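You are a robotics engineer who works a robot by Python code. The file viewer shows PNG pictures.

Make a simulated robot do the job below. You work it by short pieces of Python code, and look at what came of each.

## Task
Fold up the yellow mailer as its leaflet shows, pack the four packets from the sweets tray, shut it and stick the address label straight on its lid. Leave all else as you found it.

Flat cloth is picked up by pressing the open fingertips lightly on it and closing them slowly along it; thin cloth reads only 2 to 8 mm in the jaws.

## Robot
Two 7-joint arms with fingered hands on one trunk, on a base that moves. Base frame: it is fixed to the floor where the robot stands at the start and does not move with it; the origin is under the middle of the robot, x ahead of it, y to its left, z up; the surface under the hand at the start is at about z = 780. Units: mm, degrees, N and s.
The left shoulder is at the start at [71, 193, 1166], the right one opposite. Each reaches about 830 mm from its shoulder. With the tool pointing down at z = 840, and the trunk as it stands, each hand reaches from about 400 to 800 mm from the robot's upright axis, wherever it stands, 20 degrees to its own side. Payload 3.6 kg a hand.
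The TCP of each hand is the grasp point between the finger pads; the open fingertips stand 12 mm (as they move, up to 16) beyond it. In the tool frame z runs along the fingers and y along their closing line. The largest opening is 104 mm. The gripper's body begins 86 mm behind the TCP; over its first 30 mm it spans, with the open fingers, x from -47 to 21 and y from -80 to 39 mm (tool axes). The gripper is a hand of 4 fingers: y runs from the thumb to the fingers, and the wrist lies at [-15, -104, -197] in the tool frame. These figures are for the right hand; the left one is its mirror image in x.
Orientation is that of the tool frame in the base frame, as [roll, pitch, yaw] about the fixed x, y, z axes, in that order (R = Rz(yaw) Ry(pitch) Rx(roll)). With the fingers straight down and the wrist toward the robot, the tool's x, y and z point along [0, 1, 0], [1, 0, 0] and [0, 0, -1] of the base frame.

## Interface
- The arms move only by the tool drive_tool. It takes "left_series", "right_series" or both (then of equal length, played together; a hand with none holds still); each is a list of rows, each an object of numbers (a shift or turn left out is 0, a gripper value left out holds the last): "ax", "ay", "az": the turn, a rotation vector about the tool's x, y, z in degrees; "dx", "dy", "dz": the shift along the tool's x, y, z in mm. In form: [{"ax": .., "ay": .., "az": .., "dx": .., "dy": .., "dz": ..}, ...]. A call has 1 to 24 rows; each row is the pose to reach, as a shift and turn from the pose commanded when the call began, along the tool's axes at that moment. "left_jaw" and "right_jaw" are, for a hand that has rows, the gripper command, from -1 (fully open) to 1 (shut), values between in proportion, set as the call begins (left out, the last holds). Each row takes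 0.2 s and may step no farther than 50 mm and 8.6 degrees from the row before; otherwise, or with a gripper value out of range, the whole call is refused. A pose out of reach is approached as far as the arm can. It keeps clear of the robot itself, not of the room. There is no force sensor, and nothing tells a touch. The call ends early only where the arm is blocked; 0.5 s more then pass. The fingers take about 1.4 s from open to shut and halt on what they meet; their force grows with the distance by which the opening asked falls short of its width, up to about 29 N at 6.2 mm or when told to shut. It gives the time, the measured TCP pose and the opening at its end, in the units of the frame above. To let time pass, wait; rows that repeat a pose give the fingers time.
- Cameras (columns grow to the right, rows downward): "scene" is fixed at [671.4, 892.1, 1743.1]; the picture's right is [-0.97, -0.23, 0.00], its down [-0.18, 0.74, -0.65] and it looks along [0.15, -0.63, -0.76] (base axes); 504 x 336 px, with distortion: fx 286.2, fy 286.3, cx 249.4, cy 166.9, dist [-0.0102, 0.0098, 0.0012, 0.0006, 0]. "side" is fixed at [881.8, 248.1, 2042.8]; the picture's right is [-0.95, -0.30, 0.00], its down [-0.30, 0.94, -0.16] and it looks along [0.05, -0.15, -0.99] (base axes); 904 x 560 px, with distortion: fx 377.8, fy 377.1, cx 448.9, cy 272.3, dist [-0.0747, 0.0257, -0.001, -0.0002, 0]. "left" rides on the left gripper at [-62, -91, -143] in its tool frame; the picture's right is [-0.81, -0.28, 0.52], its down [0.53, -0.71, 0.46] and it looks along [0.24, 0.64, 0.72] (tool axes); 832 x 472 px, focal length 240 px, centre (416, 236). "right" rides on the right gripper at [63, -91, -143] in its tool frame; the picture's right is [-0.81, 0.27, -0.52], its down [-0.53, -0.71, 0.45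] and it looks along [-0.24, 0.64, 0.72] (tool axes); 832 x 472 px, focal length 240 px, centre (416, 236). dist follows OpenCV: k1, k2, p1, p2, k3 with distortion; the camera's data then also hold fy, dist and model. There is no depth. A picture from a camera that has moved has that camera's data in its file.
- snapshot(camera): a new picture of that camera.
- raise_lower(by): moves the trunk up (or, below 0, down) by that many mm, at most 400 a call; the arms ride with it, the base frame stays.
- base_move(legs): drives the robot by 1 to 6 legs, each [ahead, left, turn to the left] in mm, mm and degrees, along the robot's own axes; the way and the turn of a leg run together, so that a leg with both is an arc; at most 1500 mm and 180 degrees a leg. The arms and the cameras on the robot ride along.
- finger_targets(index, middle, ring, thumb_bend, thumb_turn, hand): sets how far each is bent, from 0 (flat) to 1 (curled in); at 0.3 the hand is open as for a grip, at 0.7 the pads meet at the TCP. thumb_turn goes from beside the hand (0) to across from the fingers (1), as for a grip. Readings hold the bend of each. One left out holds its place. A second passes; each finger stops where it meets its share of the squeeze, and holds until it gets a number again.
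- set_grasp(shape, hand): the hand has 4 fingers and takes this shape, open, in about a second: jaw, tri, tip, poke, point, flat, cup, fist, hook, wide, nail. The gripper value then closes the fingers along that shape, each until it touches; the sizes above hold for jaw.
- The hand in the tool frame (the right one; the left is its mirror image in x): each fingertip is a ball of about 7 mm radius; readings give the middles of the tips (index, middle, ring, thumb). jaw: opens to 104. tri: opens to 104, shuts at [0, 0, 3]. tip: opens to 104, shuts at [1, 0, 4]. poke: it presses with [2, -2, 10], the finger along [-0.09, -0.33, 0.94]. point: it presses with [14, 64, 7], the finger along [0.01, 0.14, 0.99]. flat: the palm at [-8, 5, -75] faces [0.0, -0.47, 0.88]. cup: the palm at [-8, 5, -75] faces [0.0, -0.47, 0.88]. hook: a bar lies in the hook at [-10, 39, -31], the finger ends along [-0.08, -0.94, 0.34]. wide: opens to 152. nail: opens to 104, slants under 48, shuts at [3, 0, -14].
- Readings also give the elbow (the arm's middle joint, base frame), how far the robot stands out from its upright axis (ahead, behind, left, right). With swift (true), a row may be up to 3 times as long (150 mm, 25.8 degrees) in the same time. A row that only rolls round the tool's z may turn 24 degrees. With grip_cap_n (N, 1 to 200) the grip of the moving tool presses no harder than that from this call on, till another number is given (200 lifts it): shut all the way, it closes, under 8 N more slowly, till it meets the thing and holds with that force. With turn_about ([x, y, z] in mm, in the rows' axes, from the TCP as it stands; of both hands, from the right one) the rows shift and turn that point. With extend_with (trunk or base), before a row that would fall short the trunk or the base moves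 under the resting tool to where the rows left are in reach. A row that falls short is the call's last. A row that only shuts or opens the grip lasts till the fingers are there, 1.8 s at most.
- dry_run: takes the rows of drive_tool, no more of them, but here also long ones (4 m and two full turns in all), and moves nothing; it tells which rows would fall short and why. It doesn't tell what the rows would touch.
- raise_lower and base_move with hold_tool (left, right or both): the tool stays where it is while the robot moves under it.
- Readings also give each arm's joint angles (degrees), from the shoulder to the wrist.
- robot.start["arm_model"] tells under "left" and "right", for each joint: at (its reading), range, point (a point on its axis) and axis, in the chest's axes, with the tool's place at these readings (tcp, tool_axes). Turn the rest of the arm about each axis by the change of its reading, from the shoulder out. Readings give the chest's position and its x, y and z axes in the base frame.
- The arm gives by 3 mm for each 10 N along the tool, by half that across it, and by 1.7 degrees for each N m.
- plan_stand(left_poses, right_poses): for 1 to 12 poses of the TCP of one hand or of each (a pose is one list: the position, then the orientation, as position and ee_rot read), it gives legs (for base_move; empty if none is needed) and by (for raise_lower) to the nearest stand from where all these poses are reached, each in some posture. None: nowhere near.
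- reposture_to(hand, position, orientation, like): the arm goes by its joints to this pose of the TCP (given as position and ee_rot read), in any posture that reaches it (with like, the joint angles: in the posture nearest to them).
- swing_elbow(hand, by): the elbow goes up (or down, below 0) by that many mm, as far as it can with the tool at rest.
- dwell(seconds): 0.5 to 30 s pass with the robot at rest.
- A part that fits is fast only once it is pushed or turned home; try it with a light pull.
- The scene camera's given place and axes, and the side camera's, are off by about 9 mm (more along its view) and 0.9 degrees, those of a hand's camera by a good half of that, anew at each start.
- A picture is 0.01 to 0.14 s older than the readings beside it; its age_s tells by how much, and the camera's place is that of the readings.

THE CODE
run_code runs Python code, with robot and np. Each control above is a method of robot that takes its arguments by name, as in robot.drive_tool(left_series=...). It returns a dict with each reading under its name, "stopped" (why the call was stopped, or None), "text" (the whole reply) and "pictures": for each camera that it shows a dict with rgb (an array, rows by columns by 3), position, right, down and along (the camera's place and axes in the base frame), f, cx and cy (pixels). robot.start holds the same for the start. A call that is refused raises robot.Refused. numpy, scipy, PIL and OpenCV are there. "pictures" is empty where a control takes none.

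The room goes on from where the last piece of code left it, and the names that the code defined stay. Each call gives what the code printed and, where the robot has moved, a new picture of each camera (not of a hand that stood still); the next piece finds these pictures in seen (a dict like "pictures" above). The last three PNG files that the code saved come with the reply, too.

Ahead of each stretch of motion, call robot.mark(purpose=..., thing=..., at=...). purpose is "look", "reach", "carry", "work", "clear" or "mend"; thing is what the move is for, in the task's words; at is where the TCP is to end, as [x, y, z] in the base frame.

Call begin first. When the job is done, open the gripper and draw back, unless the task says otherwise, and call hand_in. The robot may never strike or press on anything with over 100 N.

Request:
begin()

```text
The code runs in /workdir/runs/start0.
time: 0.0
left_position: [494.3, 110.4, 971.0]
left_ee_rot: [180.0, -0.1, 89.9]
left_gripper_width: 103.8
left_shape: jaw
left_bend: [0.3, 0.3, 0.3, 0.3, 0.97]
left_fingertips: [[-5.7, 57.7, 2.2], [11.4, 58.7, 4.0], [29.1, 59.9, -0.4], [-0.1, -59.2, 2.3]]
left_joint angles: [77.0, 31.7, -40.5, 125.7, 33.7, -109.9, 53.4]
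left_elbow: [294.3, 340.1, 1004.8]
right_position: [389.9, -290.0, 972.4]
right_ee_rot: [-179.9, -0.1, 90.2]
right_gripper_width: 103.4
right_shape: jaw
right_bend: [0.3, 0.3, 0.3, 0.3, 0.97]
right_fingertips: [[5.8, 57.9, 2.7], [-10.7, 59.2, 3.3], [-27.6, 58.8, -0.7], [-0.3, -58.7, 2.6]]
right_joint angles: [37.8, 108.8, -17.4, 143.8, 59.8, -50.3, 66.7]
right_elbow: [82.7, -492.9, 1261.2]
trunk travel left (down, up): [-400.0, 137.0]
robot x, y, heading: [0.7, 3.5, -0.4]
stands out: [571.0, 260.0, 415.0, 567.0]
chest position: [53.0, -1.1, 1175.9]
chest axes: [[0.8805, 0.0, -0.474], [0.0, 1.0, 0.0], [0.474, 0.0, 0.8805]]
at 0 s; pictures: scene, right, left, side
```

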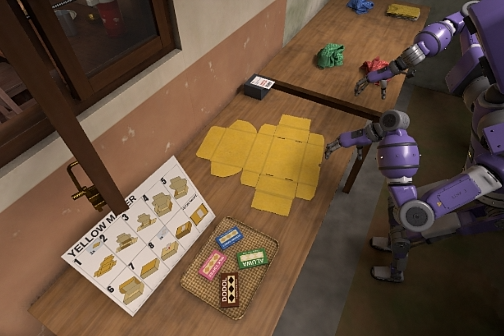

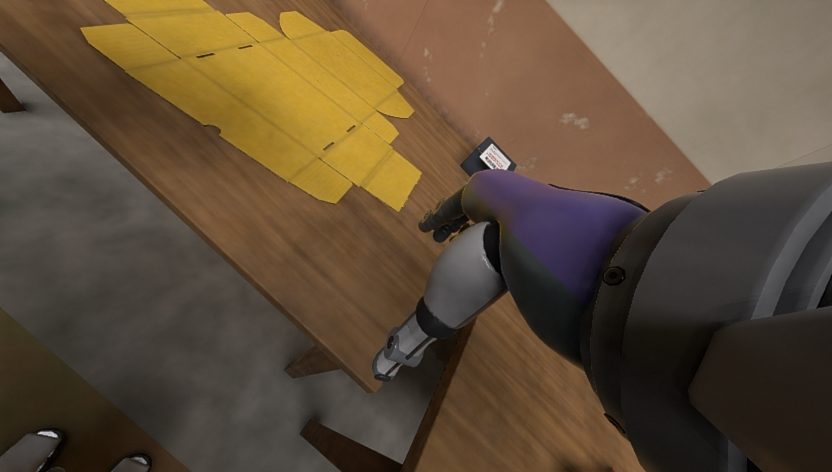

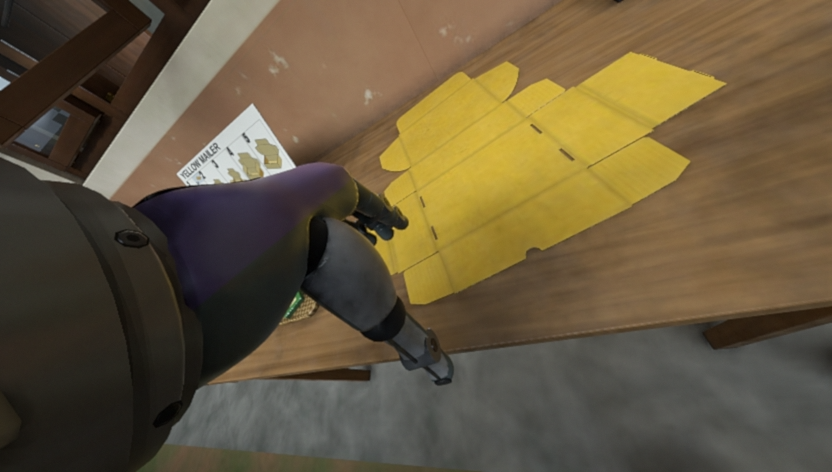

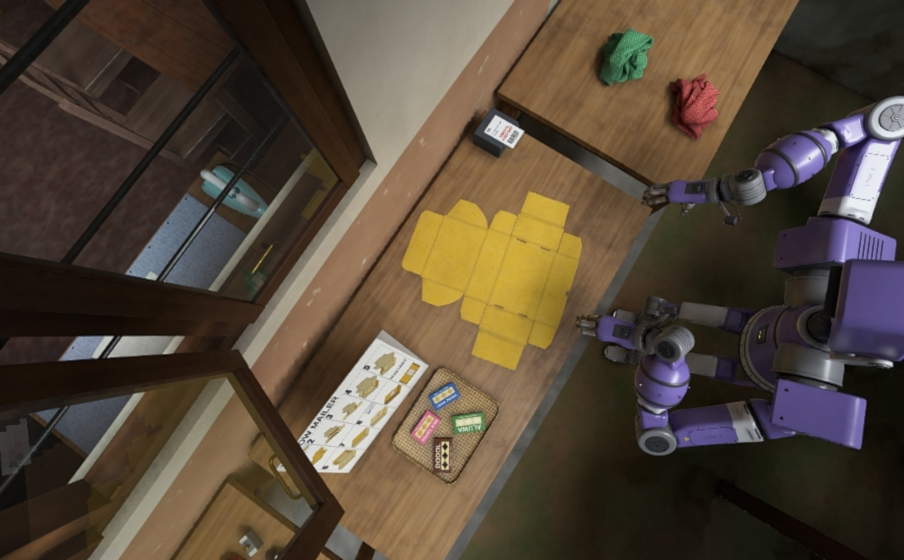

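```python
import numpy as np, cv2
from PIL import Image
S=robot.start
print(S.keys())
P=S['pictures']
for k,v in P.items():
    print(k,{a:(b if a!='rgb' else b.shape) for a,b in v.items()})
print(S['arm_model'])
def crop(img,x0,y0,x1,y1,s,name):
    im=Image.fromarray(img[y0:y1,x0:x1]).resize((int((x1-x0)*s),int((y1-y0)*s)),Image.LANCZOS); im.save(name)
crop(P['scene']['rgb'],50,145,230,325,6,'a.png')
crop(P['side']['rgb'],280,320,520,500,5,'b.png')
crop(P['side']['rgb'],380,170,620,390,5,'c.png')
```

```text
dict_keys(['stopped', 'text', 'time', 'left_position', 'left_ee_rot', 'left_gripper_width', 'left_shape', 'left_bend', 'left_fingertips', 'left_joint angles', 'left_elbow', 'right_position', 'right_ee_rot', 'right_gripper_width', 'right_shape', 'right_bend', 'right_fingertips', 'right_joint angles', 'right_elbow', 'trunk travel left (down, up)', 'robot x, y, heading', 'stands out', 'chest position', 'chest axes', 'pictures', 'arm_model'])
scene {'position': array([ 671.4,  892.1, 1743.1]), 'right': array([-0.9721, -0.2344,  0.    ]), 'down': array([-0.1785,  0.7403, -0.6481]), 'along': array([ 0.1519, -0.6301, -0.7615]), 'f': 286.2, 'cx': 249.4, 'cy': 166.9, 'fy': 286.3, 'dist': array([-0.0102,  0.0098,  0.0012,  0.0006,  0.    ]), 'model': 'radial', 'age_s': 0.052, 'rgb': (336, 504, 3)}
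right {'position': array([ 301.3, -228.7, 1115.7]), 'right': array([ 0.2763, -0.8104,  0.5167]), 'down': array([-0.7135, -0.5331, -0.4547]), 'along': array([ 0.6439, -0.2431, -0.7255]), 'f': 240.5, 'cx': 416.0, 'cy': 236.0, 'age_s': 0.036, 'rgb': (472, 832, 3)}
left {'position': array([ 404.6,   48.2, 1116.6]), 'right': array([-0.2759, -0.8103, -0.5171]), 'down': array([-0.7135,  0.5332, -0.4547]), 'along': array([ 0.6441,  0.2435, -0.7251]), 'f': 240.5, 'cx': 416.0, 'cy': 236.0, 'age_s': 0.036, 'rgb': (472, 832, 3)}
side {'position': array([ 881.8,  248.1, 2042.8]), 'right': array([-0.9533, -0.3019,  0.    ]), 'down': array([-0.2981,  0.9413, -0.1582]), 'along': array([ 0.0478, -0.1508, -0.9874]), 'f': 377.8, 'cx': 448.9, 'cy': 272.3, 'fy': 377.1, 'dist': array([-0.0747,  0.0257, -0.001 , -0.0002,  0.    ]), 'model': 'radial', 'age_s': 0.103, 'rgb': (560, 904, 3)}
{'left': {'at': [76.97, 31.65, -40.48, 125.67, 33.74, -109.88, 53.39], 'range': [[-66.0, 170.0], [-23.0, 147.0], [-147.0, 147.0], [2.0, 144.0], [-164.0, 164.0], [-115.0, 115.0], [-172.0, 172.0]], 'point': [[20.0, 124.6, 0.0], [20.0, 192.6, 0.0], [97.6, 241.7, -18.0], [293.4, 340.2, -40.5], [314.8, 273.7, 26.3], [300.2, 125.8, 153.9], [350.1, 125.8, 130.9]], 'axis': [[0.0, -1.0, 0.0], [0.2255, 0.0, 0.9742], [-0.8293, -0.5247, 0.192], [0.2424, -0.6475, -0.7225], [0.0746, 0.7549, -0.6516], [-0.3356, -0.5963, -0.7293], [-0.9084, 0.0001, 0.418]], 'slides': [False, False, False, False, False, False, False], 'tcp': [485.6, 110.8, 29.7], 'tool_axes': [[0.0001, 1.0, 0.0001], [0.8806, -0.0001, 0.4739], [0.4739, 0.0, -0.8806]]}, 'right': {'at': [37.78, 108.77, -17.35, 143.81, 59.78, -50.28, 66.7], 'range': [[-66.0, 170.0], [-23.0, 147.0], [-147.0, 147.0], [2.0, 144.0], [-164.0, 164.0], [-115.0, 115.0], [-172.0, 172.0]],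 'point': [[20.0, -124.6, 0.0], [20.0, -192.6, 0.0], [1.5, -281.2, 23.8], [-14.5, -490.8, 89.9], [69.1, -444.2, 103.5], [207.5, -305.6, 105.1], [257.4, -305.5, 82.0]], 'axis': [[0.0, -1.0, 0.0], [-0.7904, 0.0, -0.6126], [-0.1972, -0.9468, 0.2544], [-0.3179, 0.3072, 0.897], [0.7067, 0.7075, 0.0082], [0.3862, -0.3954, 0.8334], [0.9076, 0.0015, -0.4198]], 'slides': [False, False, False, False, False, False, False], 'tcp': [392.7, -290.3, -19.4], 'tool_axes': [[-0.0014, 1.0, 0.0005], [0.8815, 0.0011, 0.4722], [0.4722, 0.0011, -0.8815]]}}
at 0 s; pictures: a.png, b.png, c.png
```

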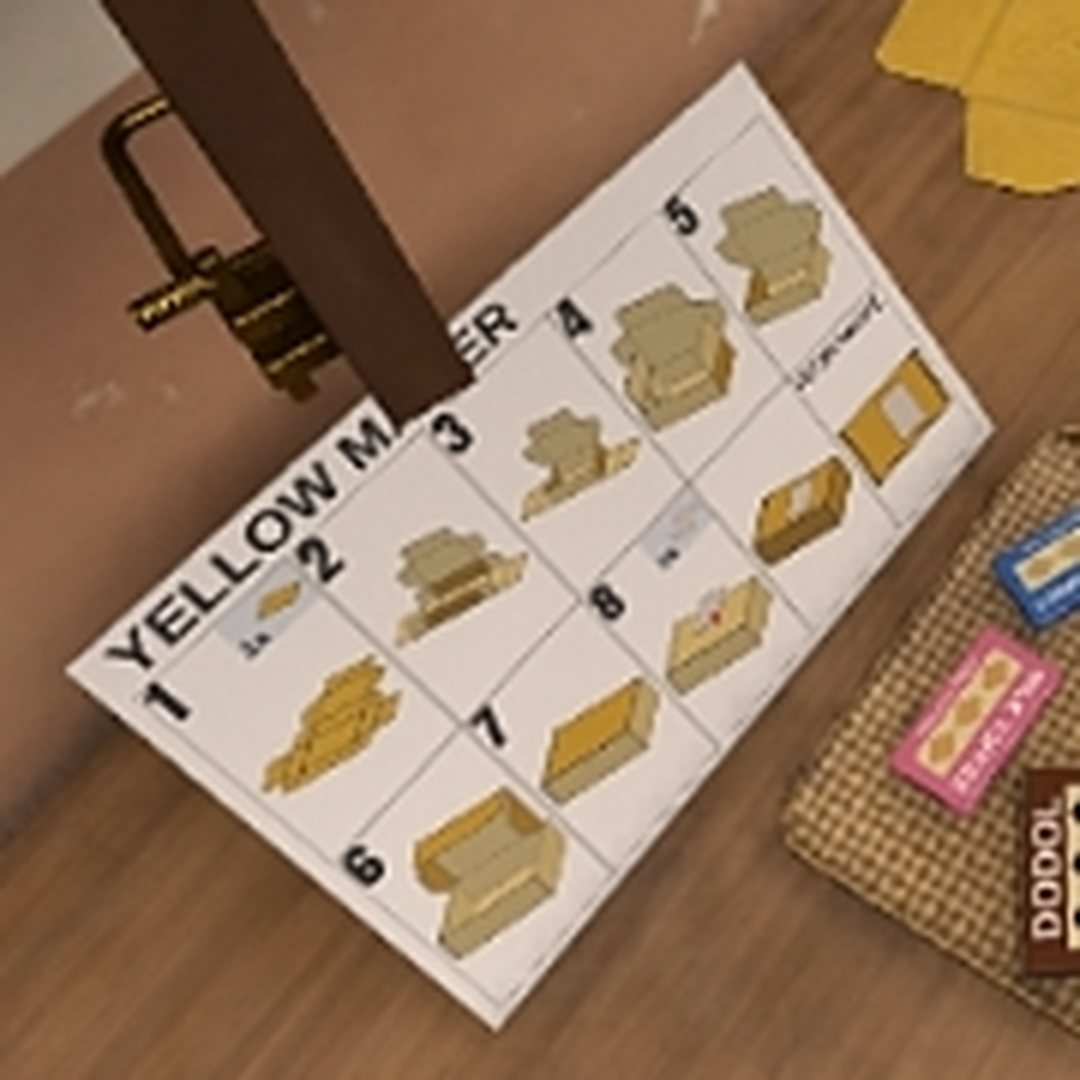

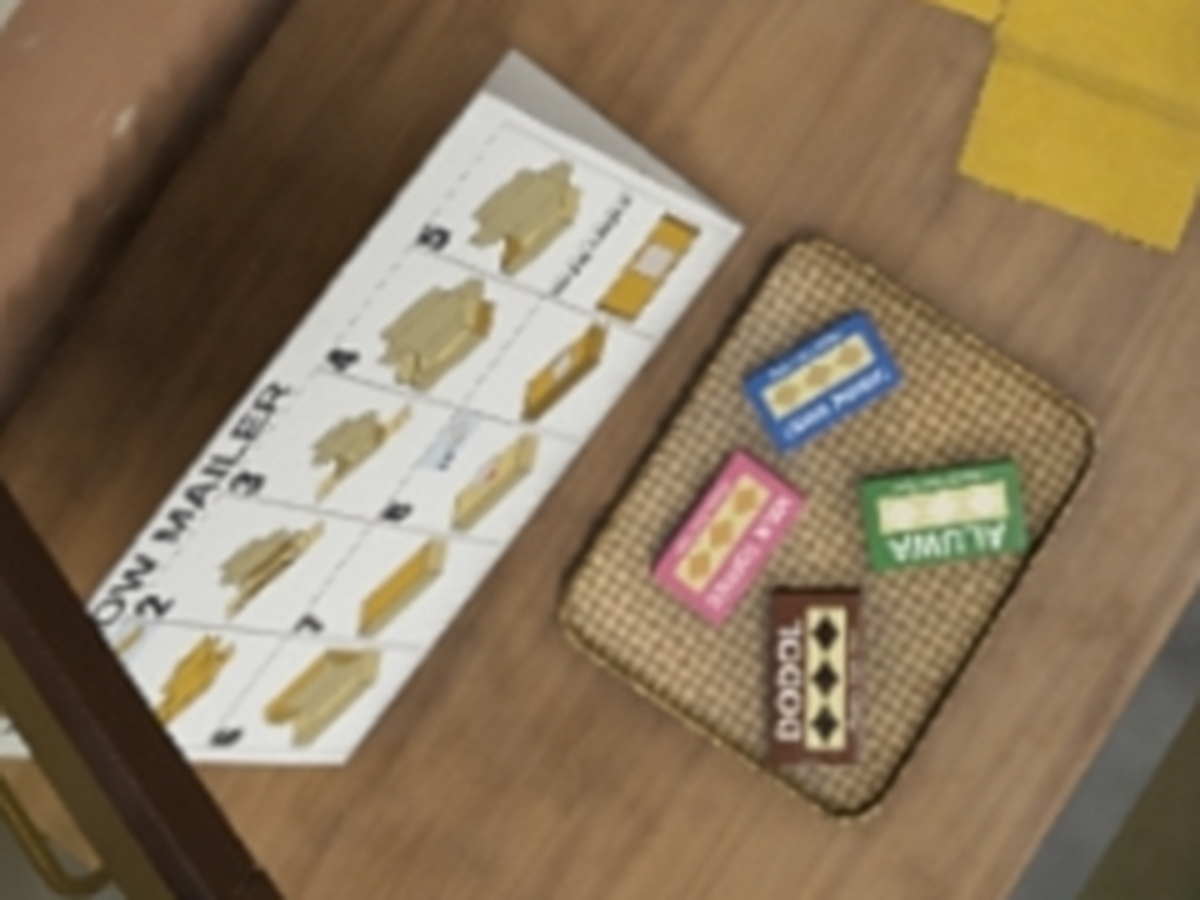

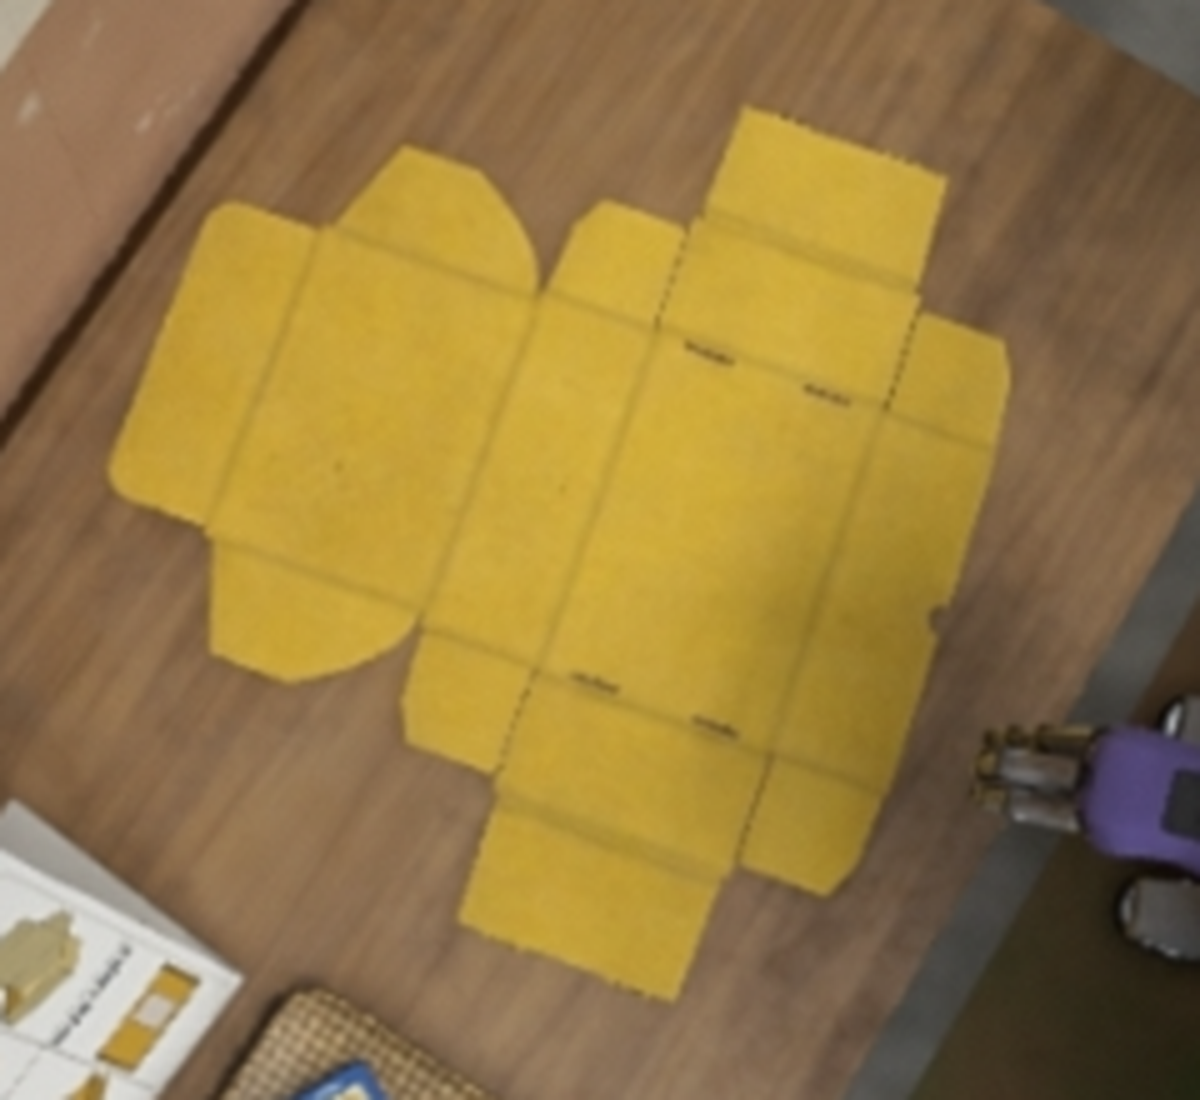

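```python
from scipy.spatial.transform import Rotation as Rot
def camK(c):
    K=np.array([[c['f'],0,c['cx']],[0,c.get('fy',c['f']),c['cy']],[0,0,1.]])
    d=np.array(c.get('dist',np.zeros(5)),float)
    R=np.array([c['right'],c['down'],c['along']],float)
    u,s,vt=np.linalg.svd(R); R=u@vt
    return K,d,R,np.array(c['position'],float)
def proj(c,X):
    K,d,R,p=camK(c)
    X=np.asarray(X,float); sh=X.shape[:-1]
    Y=(X.reshape(-1,3)-p)@R.T
    z=Y[:,2]; x=Y[:,0]/z; y=Y[:,1]/z
    r2=x*x+y*y; k1,k2,p1,p2,k3=d
    f=1+k1*r2+k2*r2*r2+k3*r2**3
    xd=x*f+2*p1*x*y+p2*(r2+2*x*x); yd=y*f+p1*(r2+2*y*y)+2*p2*x*y
    uv=np.stack([K[0,0]*xd+K[0,2],K[1,1]*yd+K[1,2]],-1)
    uv[z<=1]=-1e4
    return uv.reshape(sh+(2,))
def ray(c,u,v):
    K,d,R,p=camK(c)
    n=cv2.undistortPoints(np.array([[[u,v]]],float),K,d)[0,0]
    r=R.T@np.array([n[0],n[1],1.]); return p,r/np.linalg.norm(r)
def hit(c,u,v,z=780):
    p,r=ray(c,u,v); return p+r*(z-p[2])/r[2]
def tri(obs):
    A=np.zeros((3,3));b=np.zeros(3)
    for c,u,v in obs:
        p,r=ray(c,u,v); M=np.eye(3)-np.outer(r,r); A+=M;b+=M@p
    X=np.linalg.solve(A,b)
    return X,[np.round(proj(c,X)-[u,v],1) for c,u,v in obs]
def ortho(c,x0,x1,y0,y1,z=780,s=2,grid=50,name=None):
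    # picture: up=+x, right=-y
    xs=np.arange(x1,x0,-1/s); ys=np.arange(y1,y0,-1/s)
    X,Y=np.meshgrid(xs,ys,indexing='ij')
    uv=proj(c,np.stack([X,Y,np.full_like(X,z)],-1)).astype(np.float32)
    im=cv2.remap(c['rgb'],uv[...,0],uv[...,1],cv2.INTER_CUBIC)
    im=np.ascontiguousarray(im)
    if grid:
        for x in np.arange(np.ceil(x0/grid)*grid,x1,grid):
            r=int((x1-x)*s); cv2.line(im,(0,r),(12,r),(255,255,255),1); cv2.putText(im,str(int(x)),(14,r+4),0,0.4,(255,255,255),1)
            for y in np.arange(np.ceil(y0/grid)*grid,y1,grid):
                cc=int((y1-y)*s); cv2.drawMarker(im,(cc,r),(0,255,255),cv2.MARKER_CROSS,5,1)
        for y in np.arange(np.ceil(y0/grid)*grid,y1,grid):
            cc=int((y1-y)*s); cv2.putText(im,str(int(y)),(cc-12,12),0,0.4,(255,255,255),1)
    if name: Image.fromarray(im).save(name)
    return im
ortho(P['side'],350,1300,-450,850,s=1,name='a.png')
ortho(P['left'],500,1100,-300,400,s=1.8,name='b.png')
ortho(P['right'],500,1100,-300,400,s=1.8,name='c.png')
```

```text
at 0 s; pictures: a.png, b.png, c.png
```

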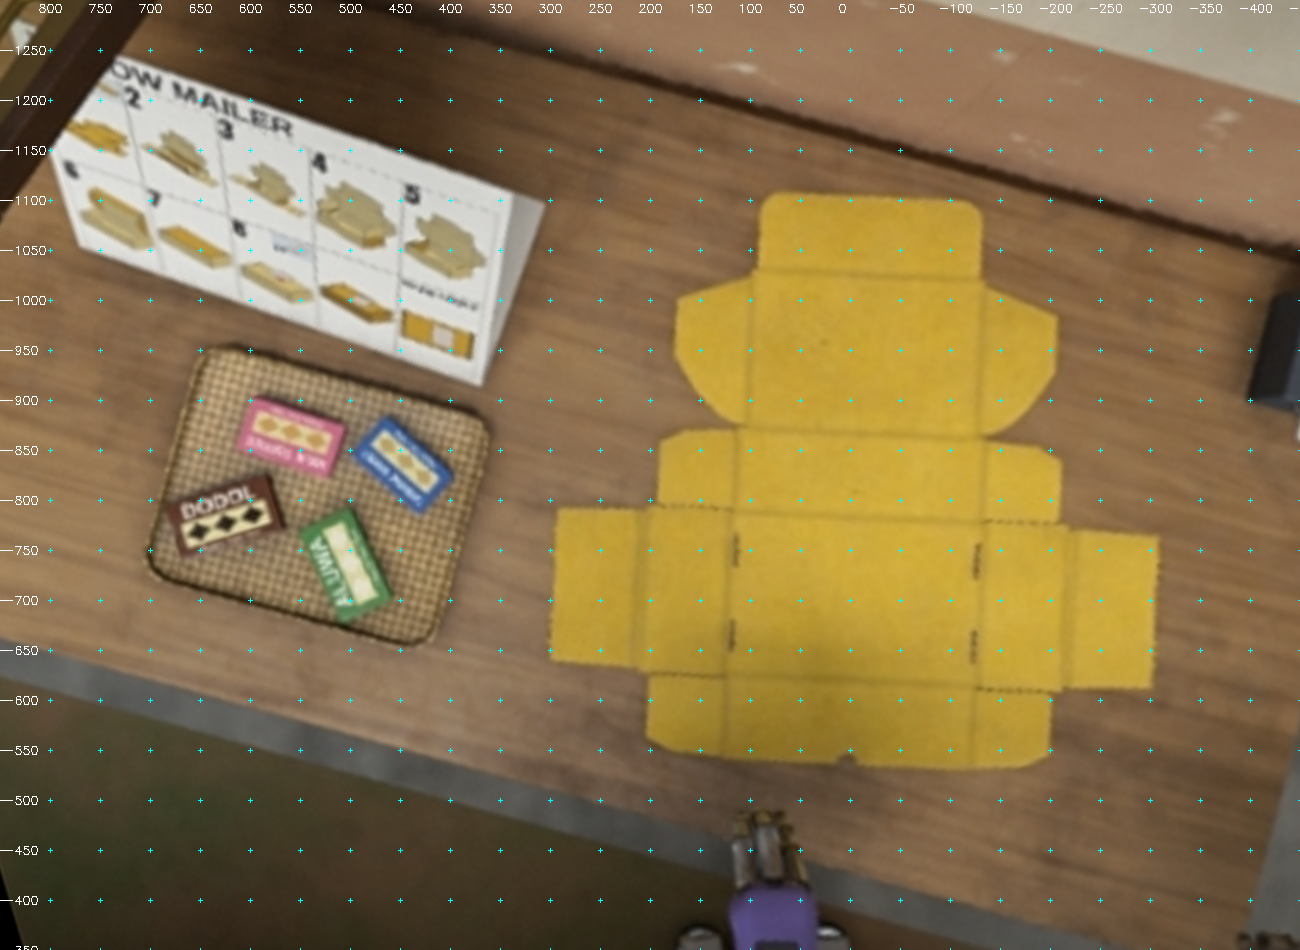

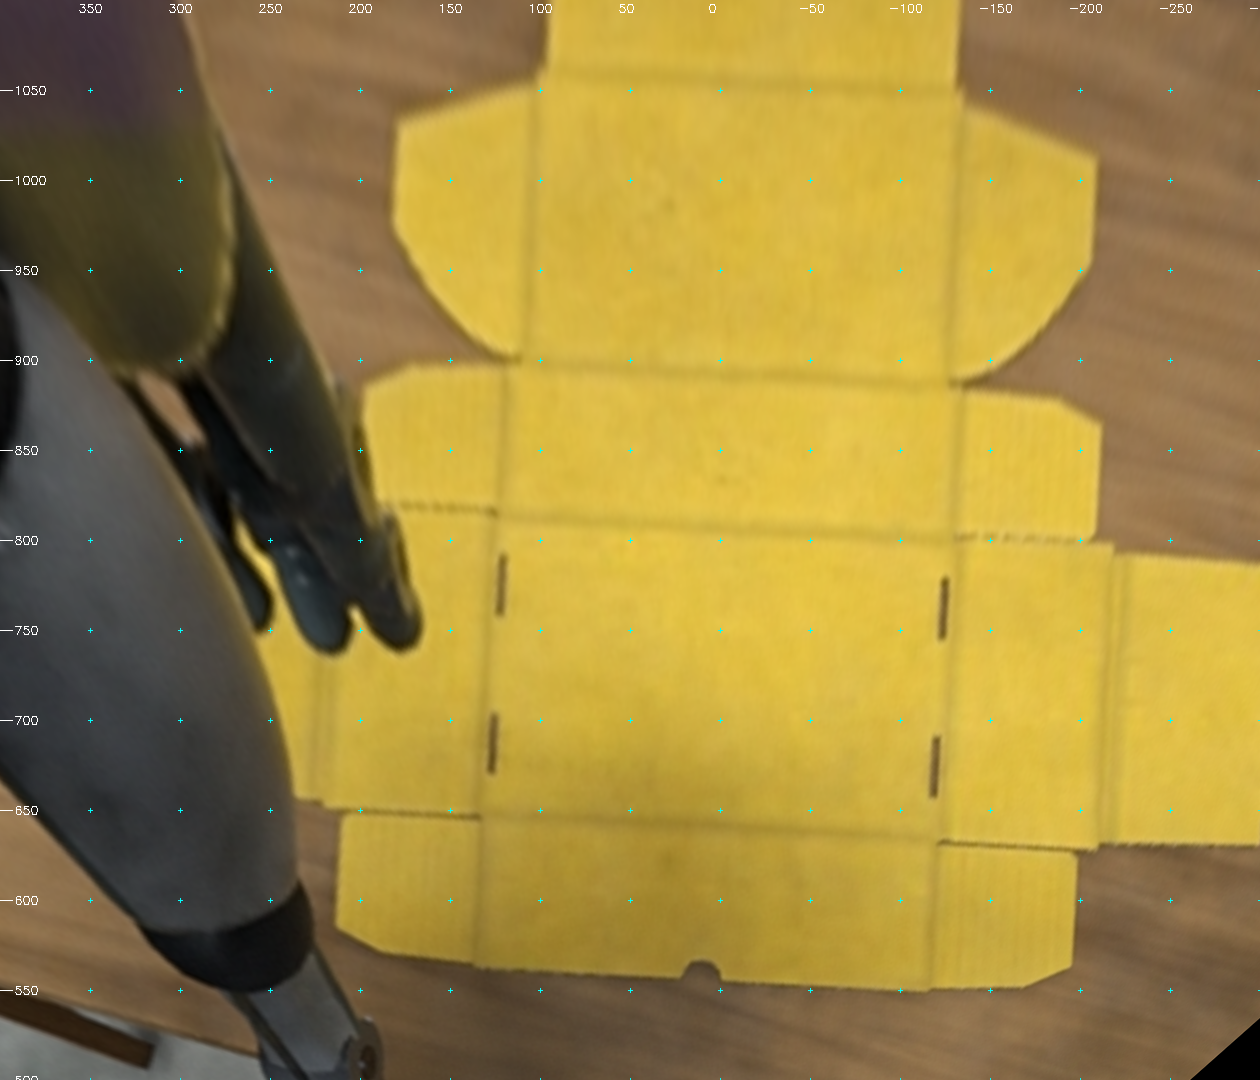

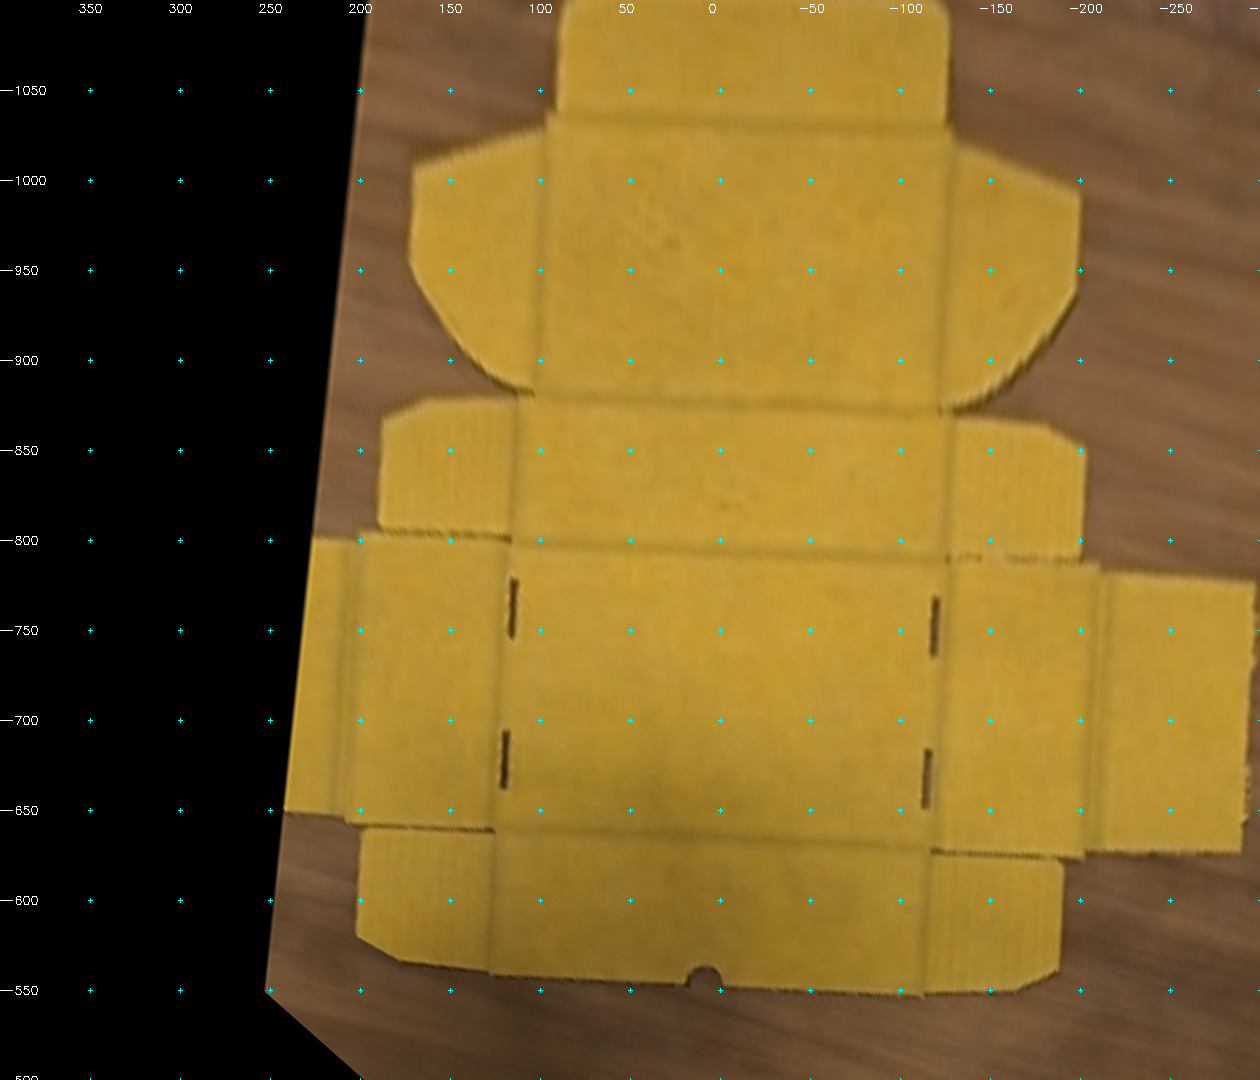

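```python
crop(P['left']['rgb'],370,30,740,320,4,'a.png')
crop(P['right']['rgb'],70,0,440,230,4,'b.png')
crop(P['scene']['rgb'],185,65,345,225,7,'c.png')
```

```text
at 0 s; pictures: a.png, b.png, c.png
```

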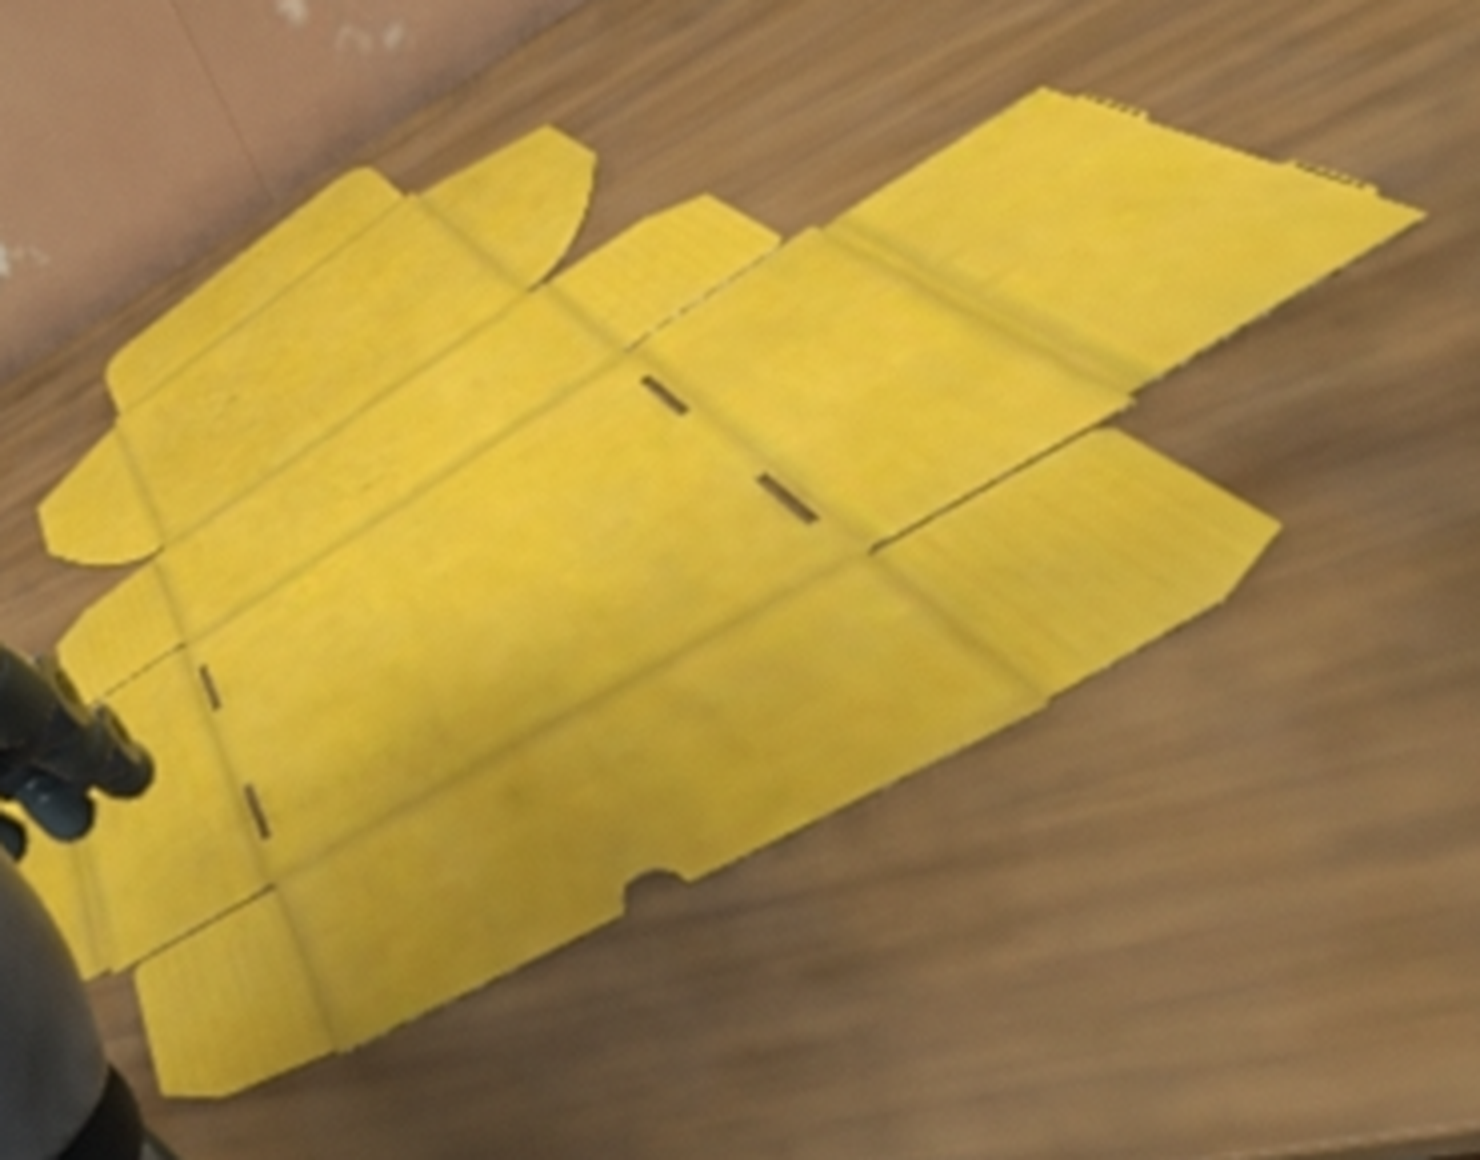

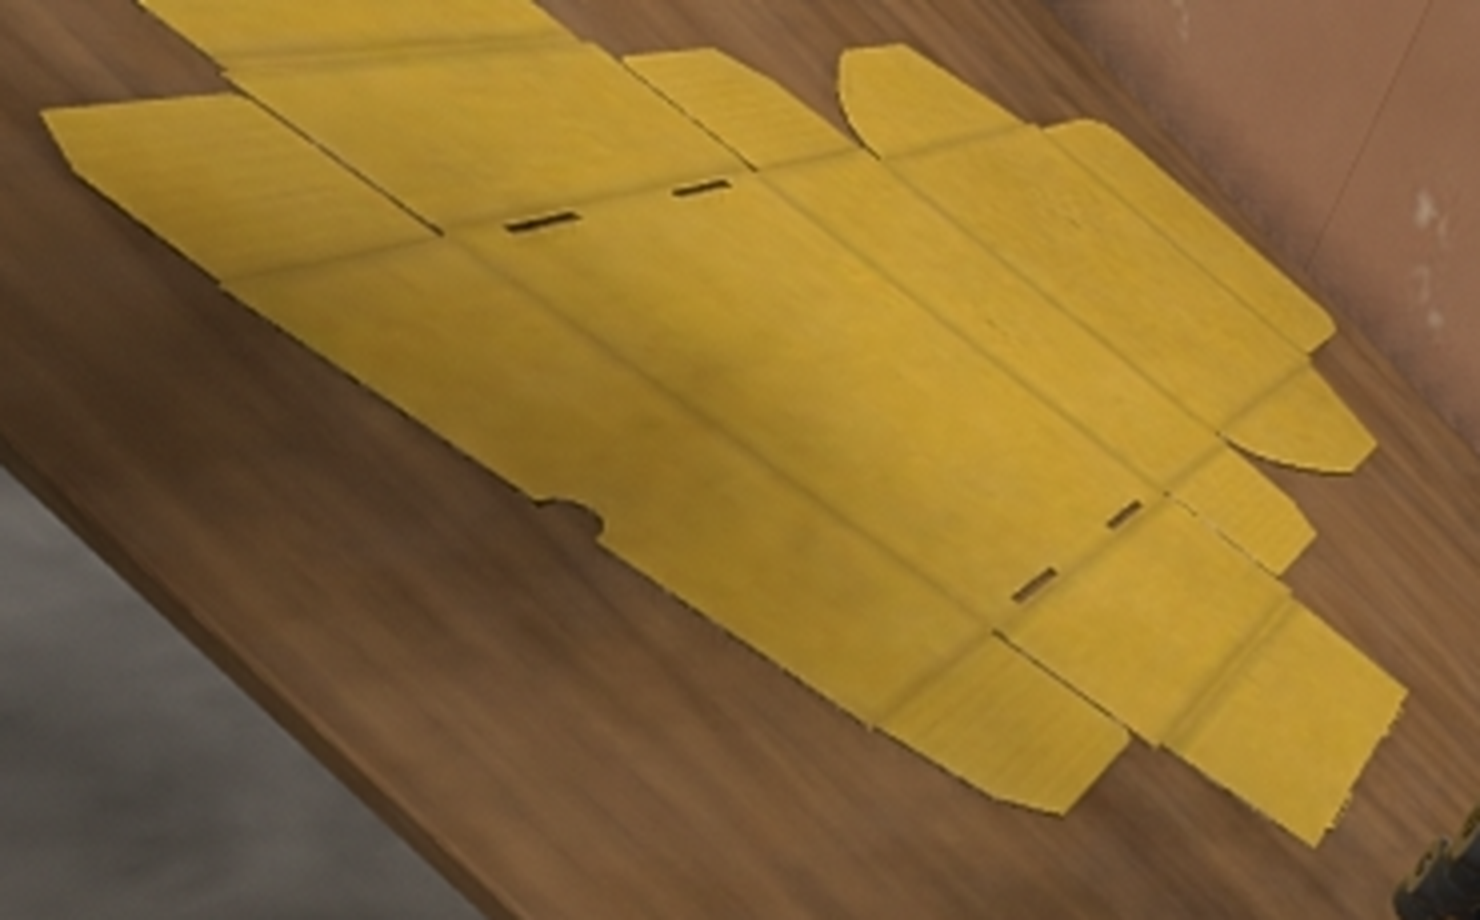

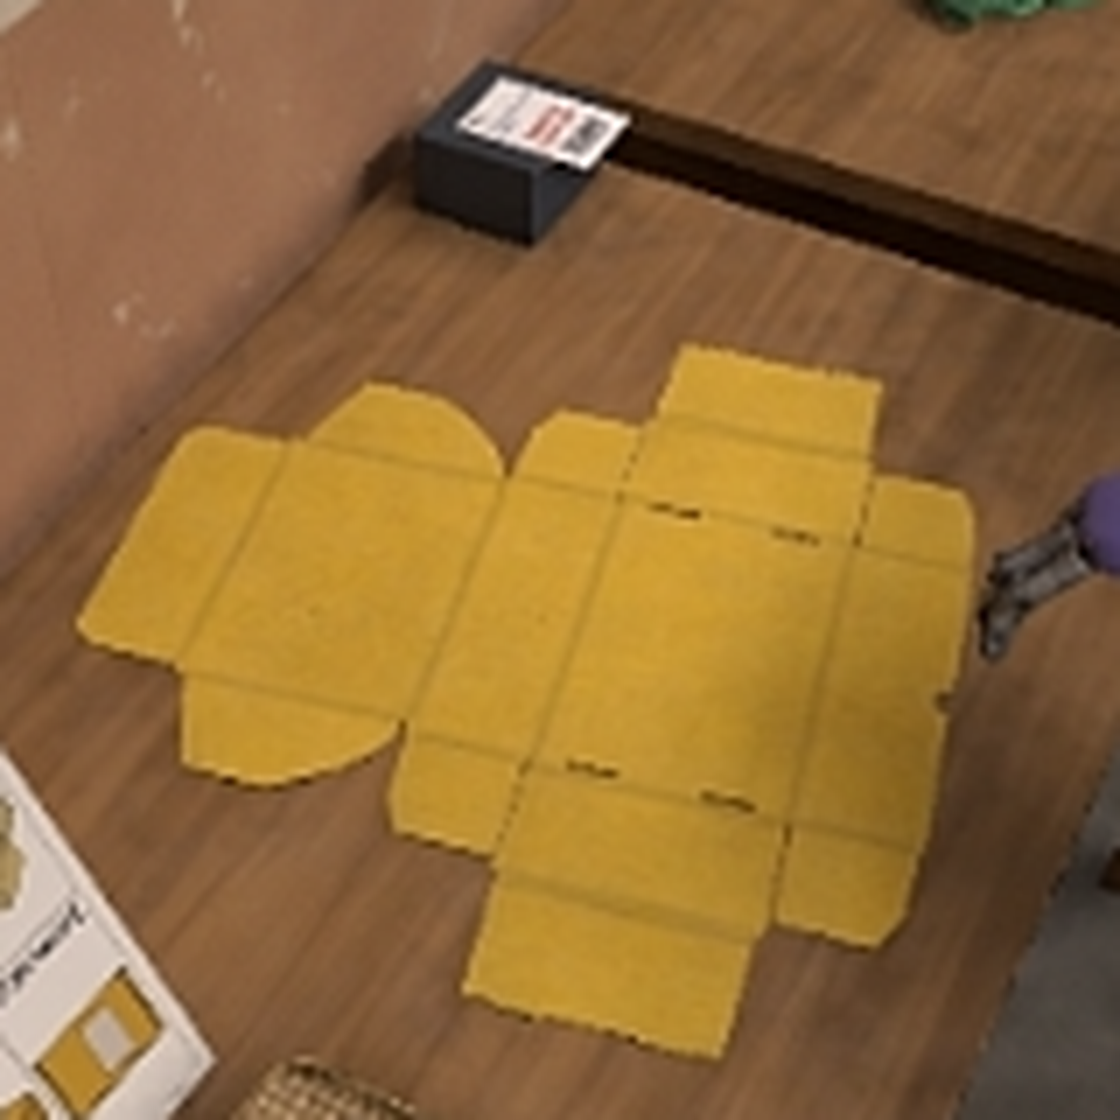

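```python
from scipy.optimize import least_squares
O={}
def add(cam,x0,y0,s,d):
    for k,(X,Y) in d.items(): O.setdefault(k,{})[cam]=(x0+X/s-0.5,y0+Y/s-0.5)
add('left',370,30,4,dict(FR=(870,552),FL=(273,886),BL=(186,645),BR=(626,350),sRB=(665,395),sRF=(787,498),sLB=(210,688),sLF=(257,811),nL=(624,913),nR=(692,882),eFRo=(1283,525),eFRi=(1226,600),eFRs=(1112,427),eFLo=(162,1095),eFLi=(224,1097),iRB=(1043,87),iRF=(1428,214),eBRs=(782,238),eBRo=(709,194),wR=(549,125),wR2=(597,156),wL=(38,510),wL2=(48,553),oRF=(1137,402),oRB=(816,227)))
add('right',70,0,4,dict(FL=(443,234),FR=(994,631),BL=(757,170),BR=(1166,493),sLF=(543,222),sLB=(702,188),sRF=(1035,585),sRB=(1124,515),nL=(537,501),nR=(598,541),eFLo=(41,111),eFLi=(75,172),eFRo=(1062,815),eFRi=(996,798),eFRs=(1130,738),iRB=(1409,691),iRF=(1317,848),eBRs=(1281,575),eBRo=(1316,535),wR=(1377,444),wR2=(1354,472),wL=(905,44),wL2=(844,50),eBLo=(714,48),oRF=(1158,750),oRB=(1293,590)))
add('scene',185,65,7,dict(FR=(857,546),FL=(788,826),BL=(527,765),BR=(620,497),sRB=(675,511),sRF=(796,537),sLB=(593,769),sLF=(727,801),iRB=(682,343),iRF=(882,381),iLB=(463,993),iLF=(722,1059),wR=(366,381),wL=(183,765),eFLo=(880,947),eBLo=(394,831),eBRo=(560,409)))
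add('side',380,170,5,dict(FR=(886,409),FL=(771,755),BL=(536,672),BR=(657,325),sRB=(709,353),sRF=(827,395),sLB=(595,683),sLF=(715,726),iRB=(745,105),iRF=(948,178),iLB=(458,920),iLF=(676,1000),wR=(405,145),wL=(210,652),eFRo=(1003,341),eFLo=(828,897),eBRo=(606,200),eBLo=(407,743)))
def adj(c,q):
    # q: rotvec(deg) and shift(mm) in camera axes
    K,d,R,p=camK(c); c2=dict(c)
    R2=Rot.from_rotvec(np.radians(q[:3])).as_matrix()@R
    c2['right'],c2['down'],c2['along']=R2; c2['position']=p+R.T@q[3:6]
    return c2
cams=['left','right','scene','side']; names=list(O)
def res(v):
    r=[]; X=v[24:].reshape(-1,3)
    for i,cn in enumerate(cams):
        q=v[6*i:6*i+6]; c=adj(P[cn],q)
        sa,sp=(0.3,3) if i<2 else (0.52,5.5)
        r+=list(q[:3]/sa)+list(q[3:]/sp)
        for j,n in enumerate(names):
            if cn in O[n]: r+=list((proj(c,X[j])-O[n][cn])/0.4)
    for j,n in enumerate(names):
        if n in('FR','FL','BL','BR','sRB','sRF','sLB','sLF'): r.append((X[j,2]-X[0,2])/0.3)
    r.append((X[0,2]-782)/10)
    return np.array(r)
X0=np.array([hit(P[list(O[n])[0]],*list(O[n].values())[0]) for n in names])
sol=least_squares(res,np.r_[np.zeros(24),X0.ravel()])
print(sol.cost,len(sol.fun))
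Q={cn:sol.x[6*i:6*i+6] for i,cn in enumerate(cams)}
print({k:np.round(v,2) for k,v in Q.items()})
XB=dict(zip(names,sol.x[24:].reshape(-1,3)))
for n in names: print(n,np.round(XB[n],1))
```

```text
25.98397364038127 205
{'left': array([0.05, 0.17, 0.09, 1.42, 2.05, 5.01]), 'right': array([-0.21,  0.36, -0.2 ,  4.08, -0.14, -5.9 ]), 'scene': array([ 0.15, -0.24, -0.05, -1.34, -2.06, -3.08]), 'side': array([ 0.  ,  0.52, -0.4 , -3.13,  1.79,  8.02])}
FR [ 628.1 -114.2  784.2]
FL [641.6 133.6 784.1]
BL [805.9 124.6 784.1]
BR [ 793.2 -122.9  784.2]
sRB [ 753.6 -116.5  784.2]
sRF [ 668.7 -112.1  784.2]
sLB [766.  122.2 784.3]
sLF [681.1 126.8 784.2]
nL [554.9  25.1 783.4]
nR [552.9   1.7 784.3]
eFRo [ 561.3 -186.   783.9]
eFRi [ 550.5 -161.4  782.6]
eFRs [ 619.6 -188.4  784.9]
eFLo [581.8 211.  784.6]
eFLi [567.2 185.4 785.3]
iRB [ 776.9 -295.8  784.7]
iRF [ 627.6 -288.4  783.7]
eBRs [ 794.9 -198.3  784.1]
eBRo [ 850.5 -200.9  785.3]
wR [ 994.4 -197.8  785.2]
wR2 [ 941.  -195.8  783.9]
wL [1014.   177.9  785.3]
wL2 [961.6 182.2 784.6]
oRF [ 624.9 -201.2  782.3]
oRB [ 787.7 -208.5  784.7]
eBLo [872.9 196.  784.9]
iLB [807.2 296.4 783.8]
iLF [657.9 304.2 783.5]
at 0 s; pictures: none, as the robot has not moved
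```

```python
def C(pics,n): return adj(pics[n],Q[n])
sc,sd=C(P,'scene'),C(P,'side')
# leaflet corners
def uv(x0,y0,s,X,Y): return (x0+X/s-0.5,y0+Y/s-0.5)
TR,e=tri([(sc,*uv(50,145,6,741,60)),(sd,*uv(280,320,5,483,90))]);print(TR,e)
BR_,e=tri([(sc,*uv(50,145,6,996,428)),(sd,*uv(280,320,5,743,226))]);print(BR_,e)
BL_,e=tri([(sc,*uv(50,145,6,497,1031)),(sd,*uv(280,320,5,345,765))]);print(BL_,e)
TL=TR+BL_-BR_; print(TL,proj(sc,TL),uv(50,145,6,64,668))
def rect(c,o,a,b,s):
    na,nb=int(np.linalg.norm(a)*s),int(np.linalg.norm(b)*s)
    U,V=np.meshgrid(np.linspace(0,1,na),np.linspace(0,1,nb))
    X=o+U[...,None]*a+V[...,None]*b
    w=proj(c,X).astype(np.float32)
    return cv2.remap(c['rgb'],w[...,0],w[...,1],cv2.INTER_LANCZOS4)
LF=(TL,TR-TL,BL_-TL)
acc={'scene':[],'side':[]}
for i in range(6):
    for n in acc: acc[n].append(robot.snapshot(camera=n)['pictures'][n]['rgb'].astype(float))
sc['rgb']=np.mean(acc['scene'],0).astype(np.uint8); sd['rgb']=np.mean(acc['side'],0).astype(np.uint8)
Image.fromarray(rect(sc,*LF,3.3)).save('a.png');Image.fromarray(rect(sd,*LF,3.3)).save('b.png')
im=np.hstack([cv2.resize(P['left']['rgb'][170:400,320:480],None,fx=4.5,fy=4.5,interpolation=cv2.INTER_CUBIC),cv2.resize(P['right']['rgb'][170:400,350:510],None,fx=4.5,fy=4.5,interpolation=cv2.INTER_CUBIC)])
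Image.fromarray((255*(im/255.)**0.6).astype(np.uint8)).save('c.png')
```

```text
[1069.94200946  320.83167802 1044.56272643] [array([-0.3, -0. ]), array([ 0.4, -0. ])]
[928.90449642 371.5990374  786.98312189] [array([-0.3,  0. ]), array([ 0.4, -0. ])]
[1066.08181512  766.50895128  793.96488065] [array([-0.5,  0.1]), array([ 0.5, -0.1])]
[1207.11932816  715.74159191 1051.54448519] [ 59.03705383 255.28450319] (60.166666666666664, 255.83333333333331)
at 0 s; pictures: a.png, b.png, c.png
```

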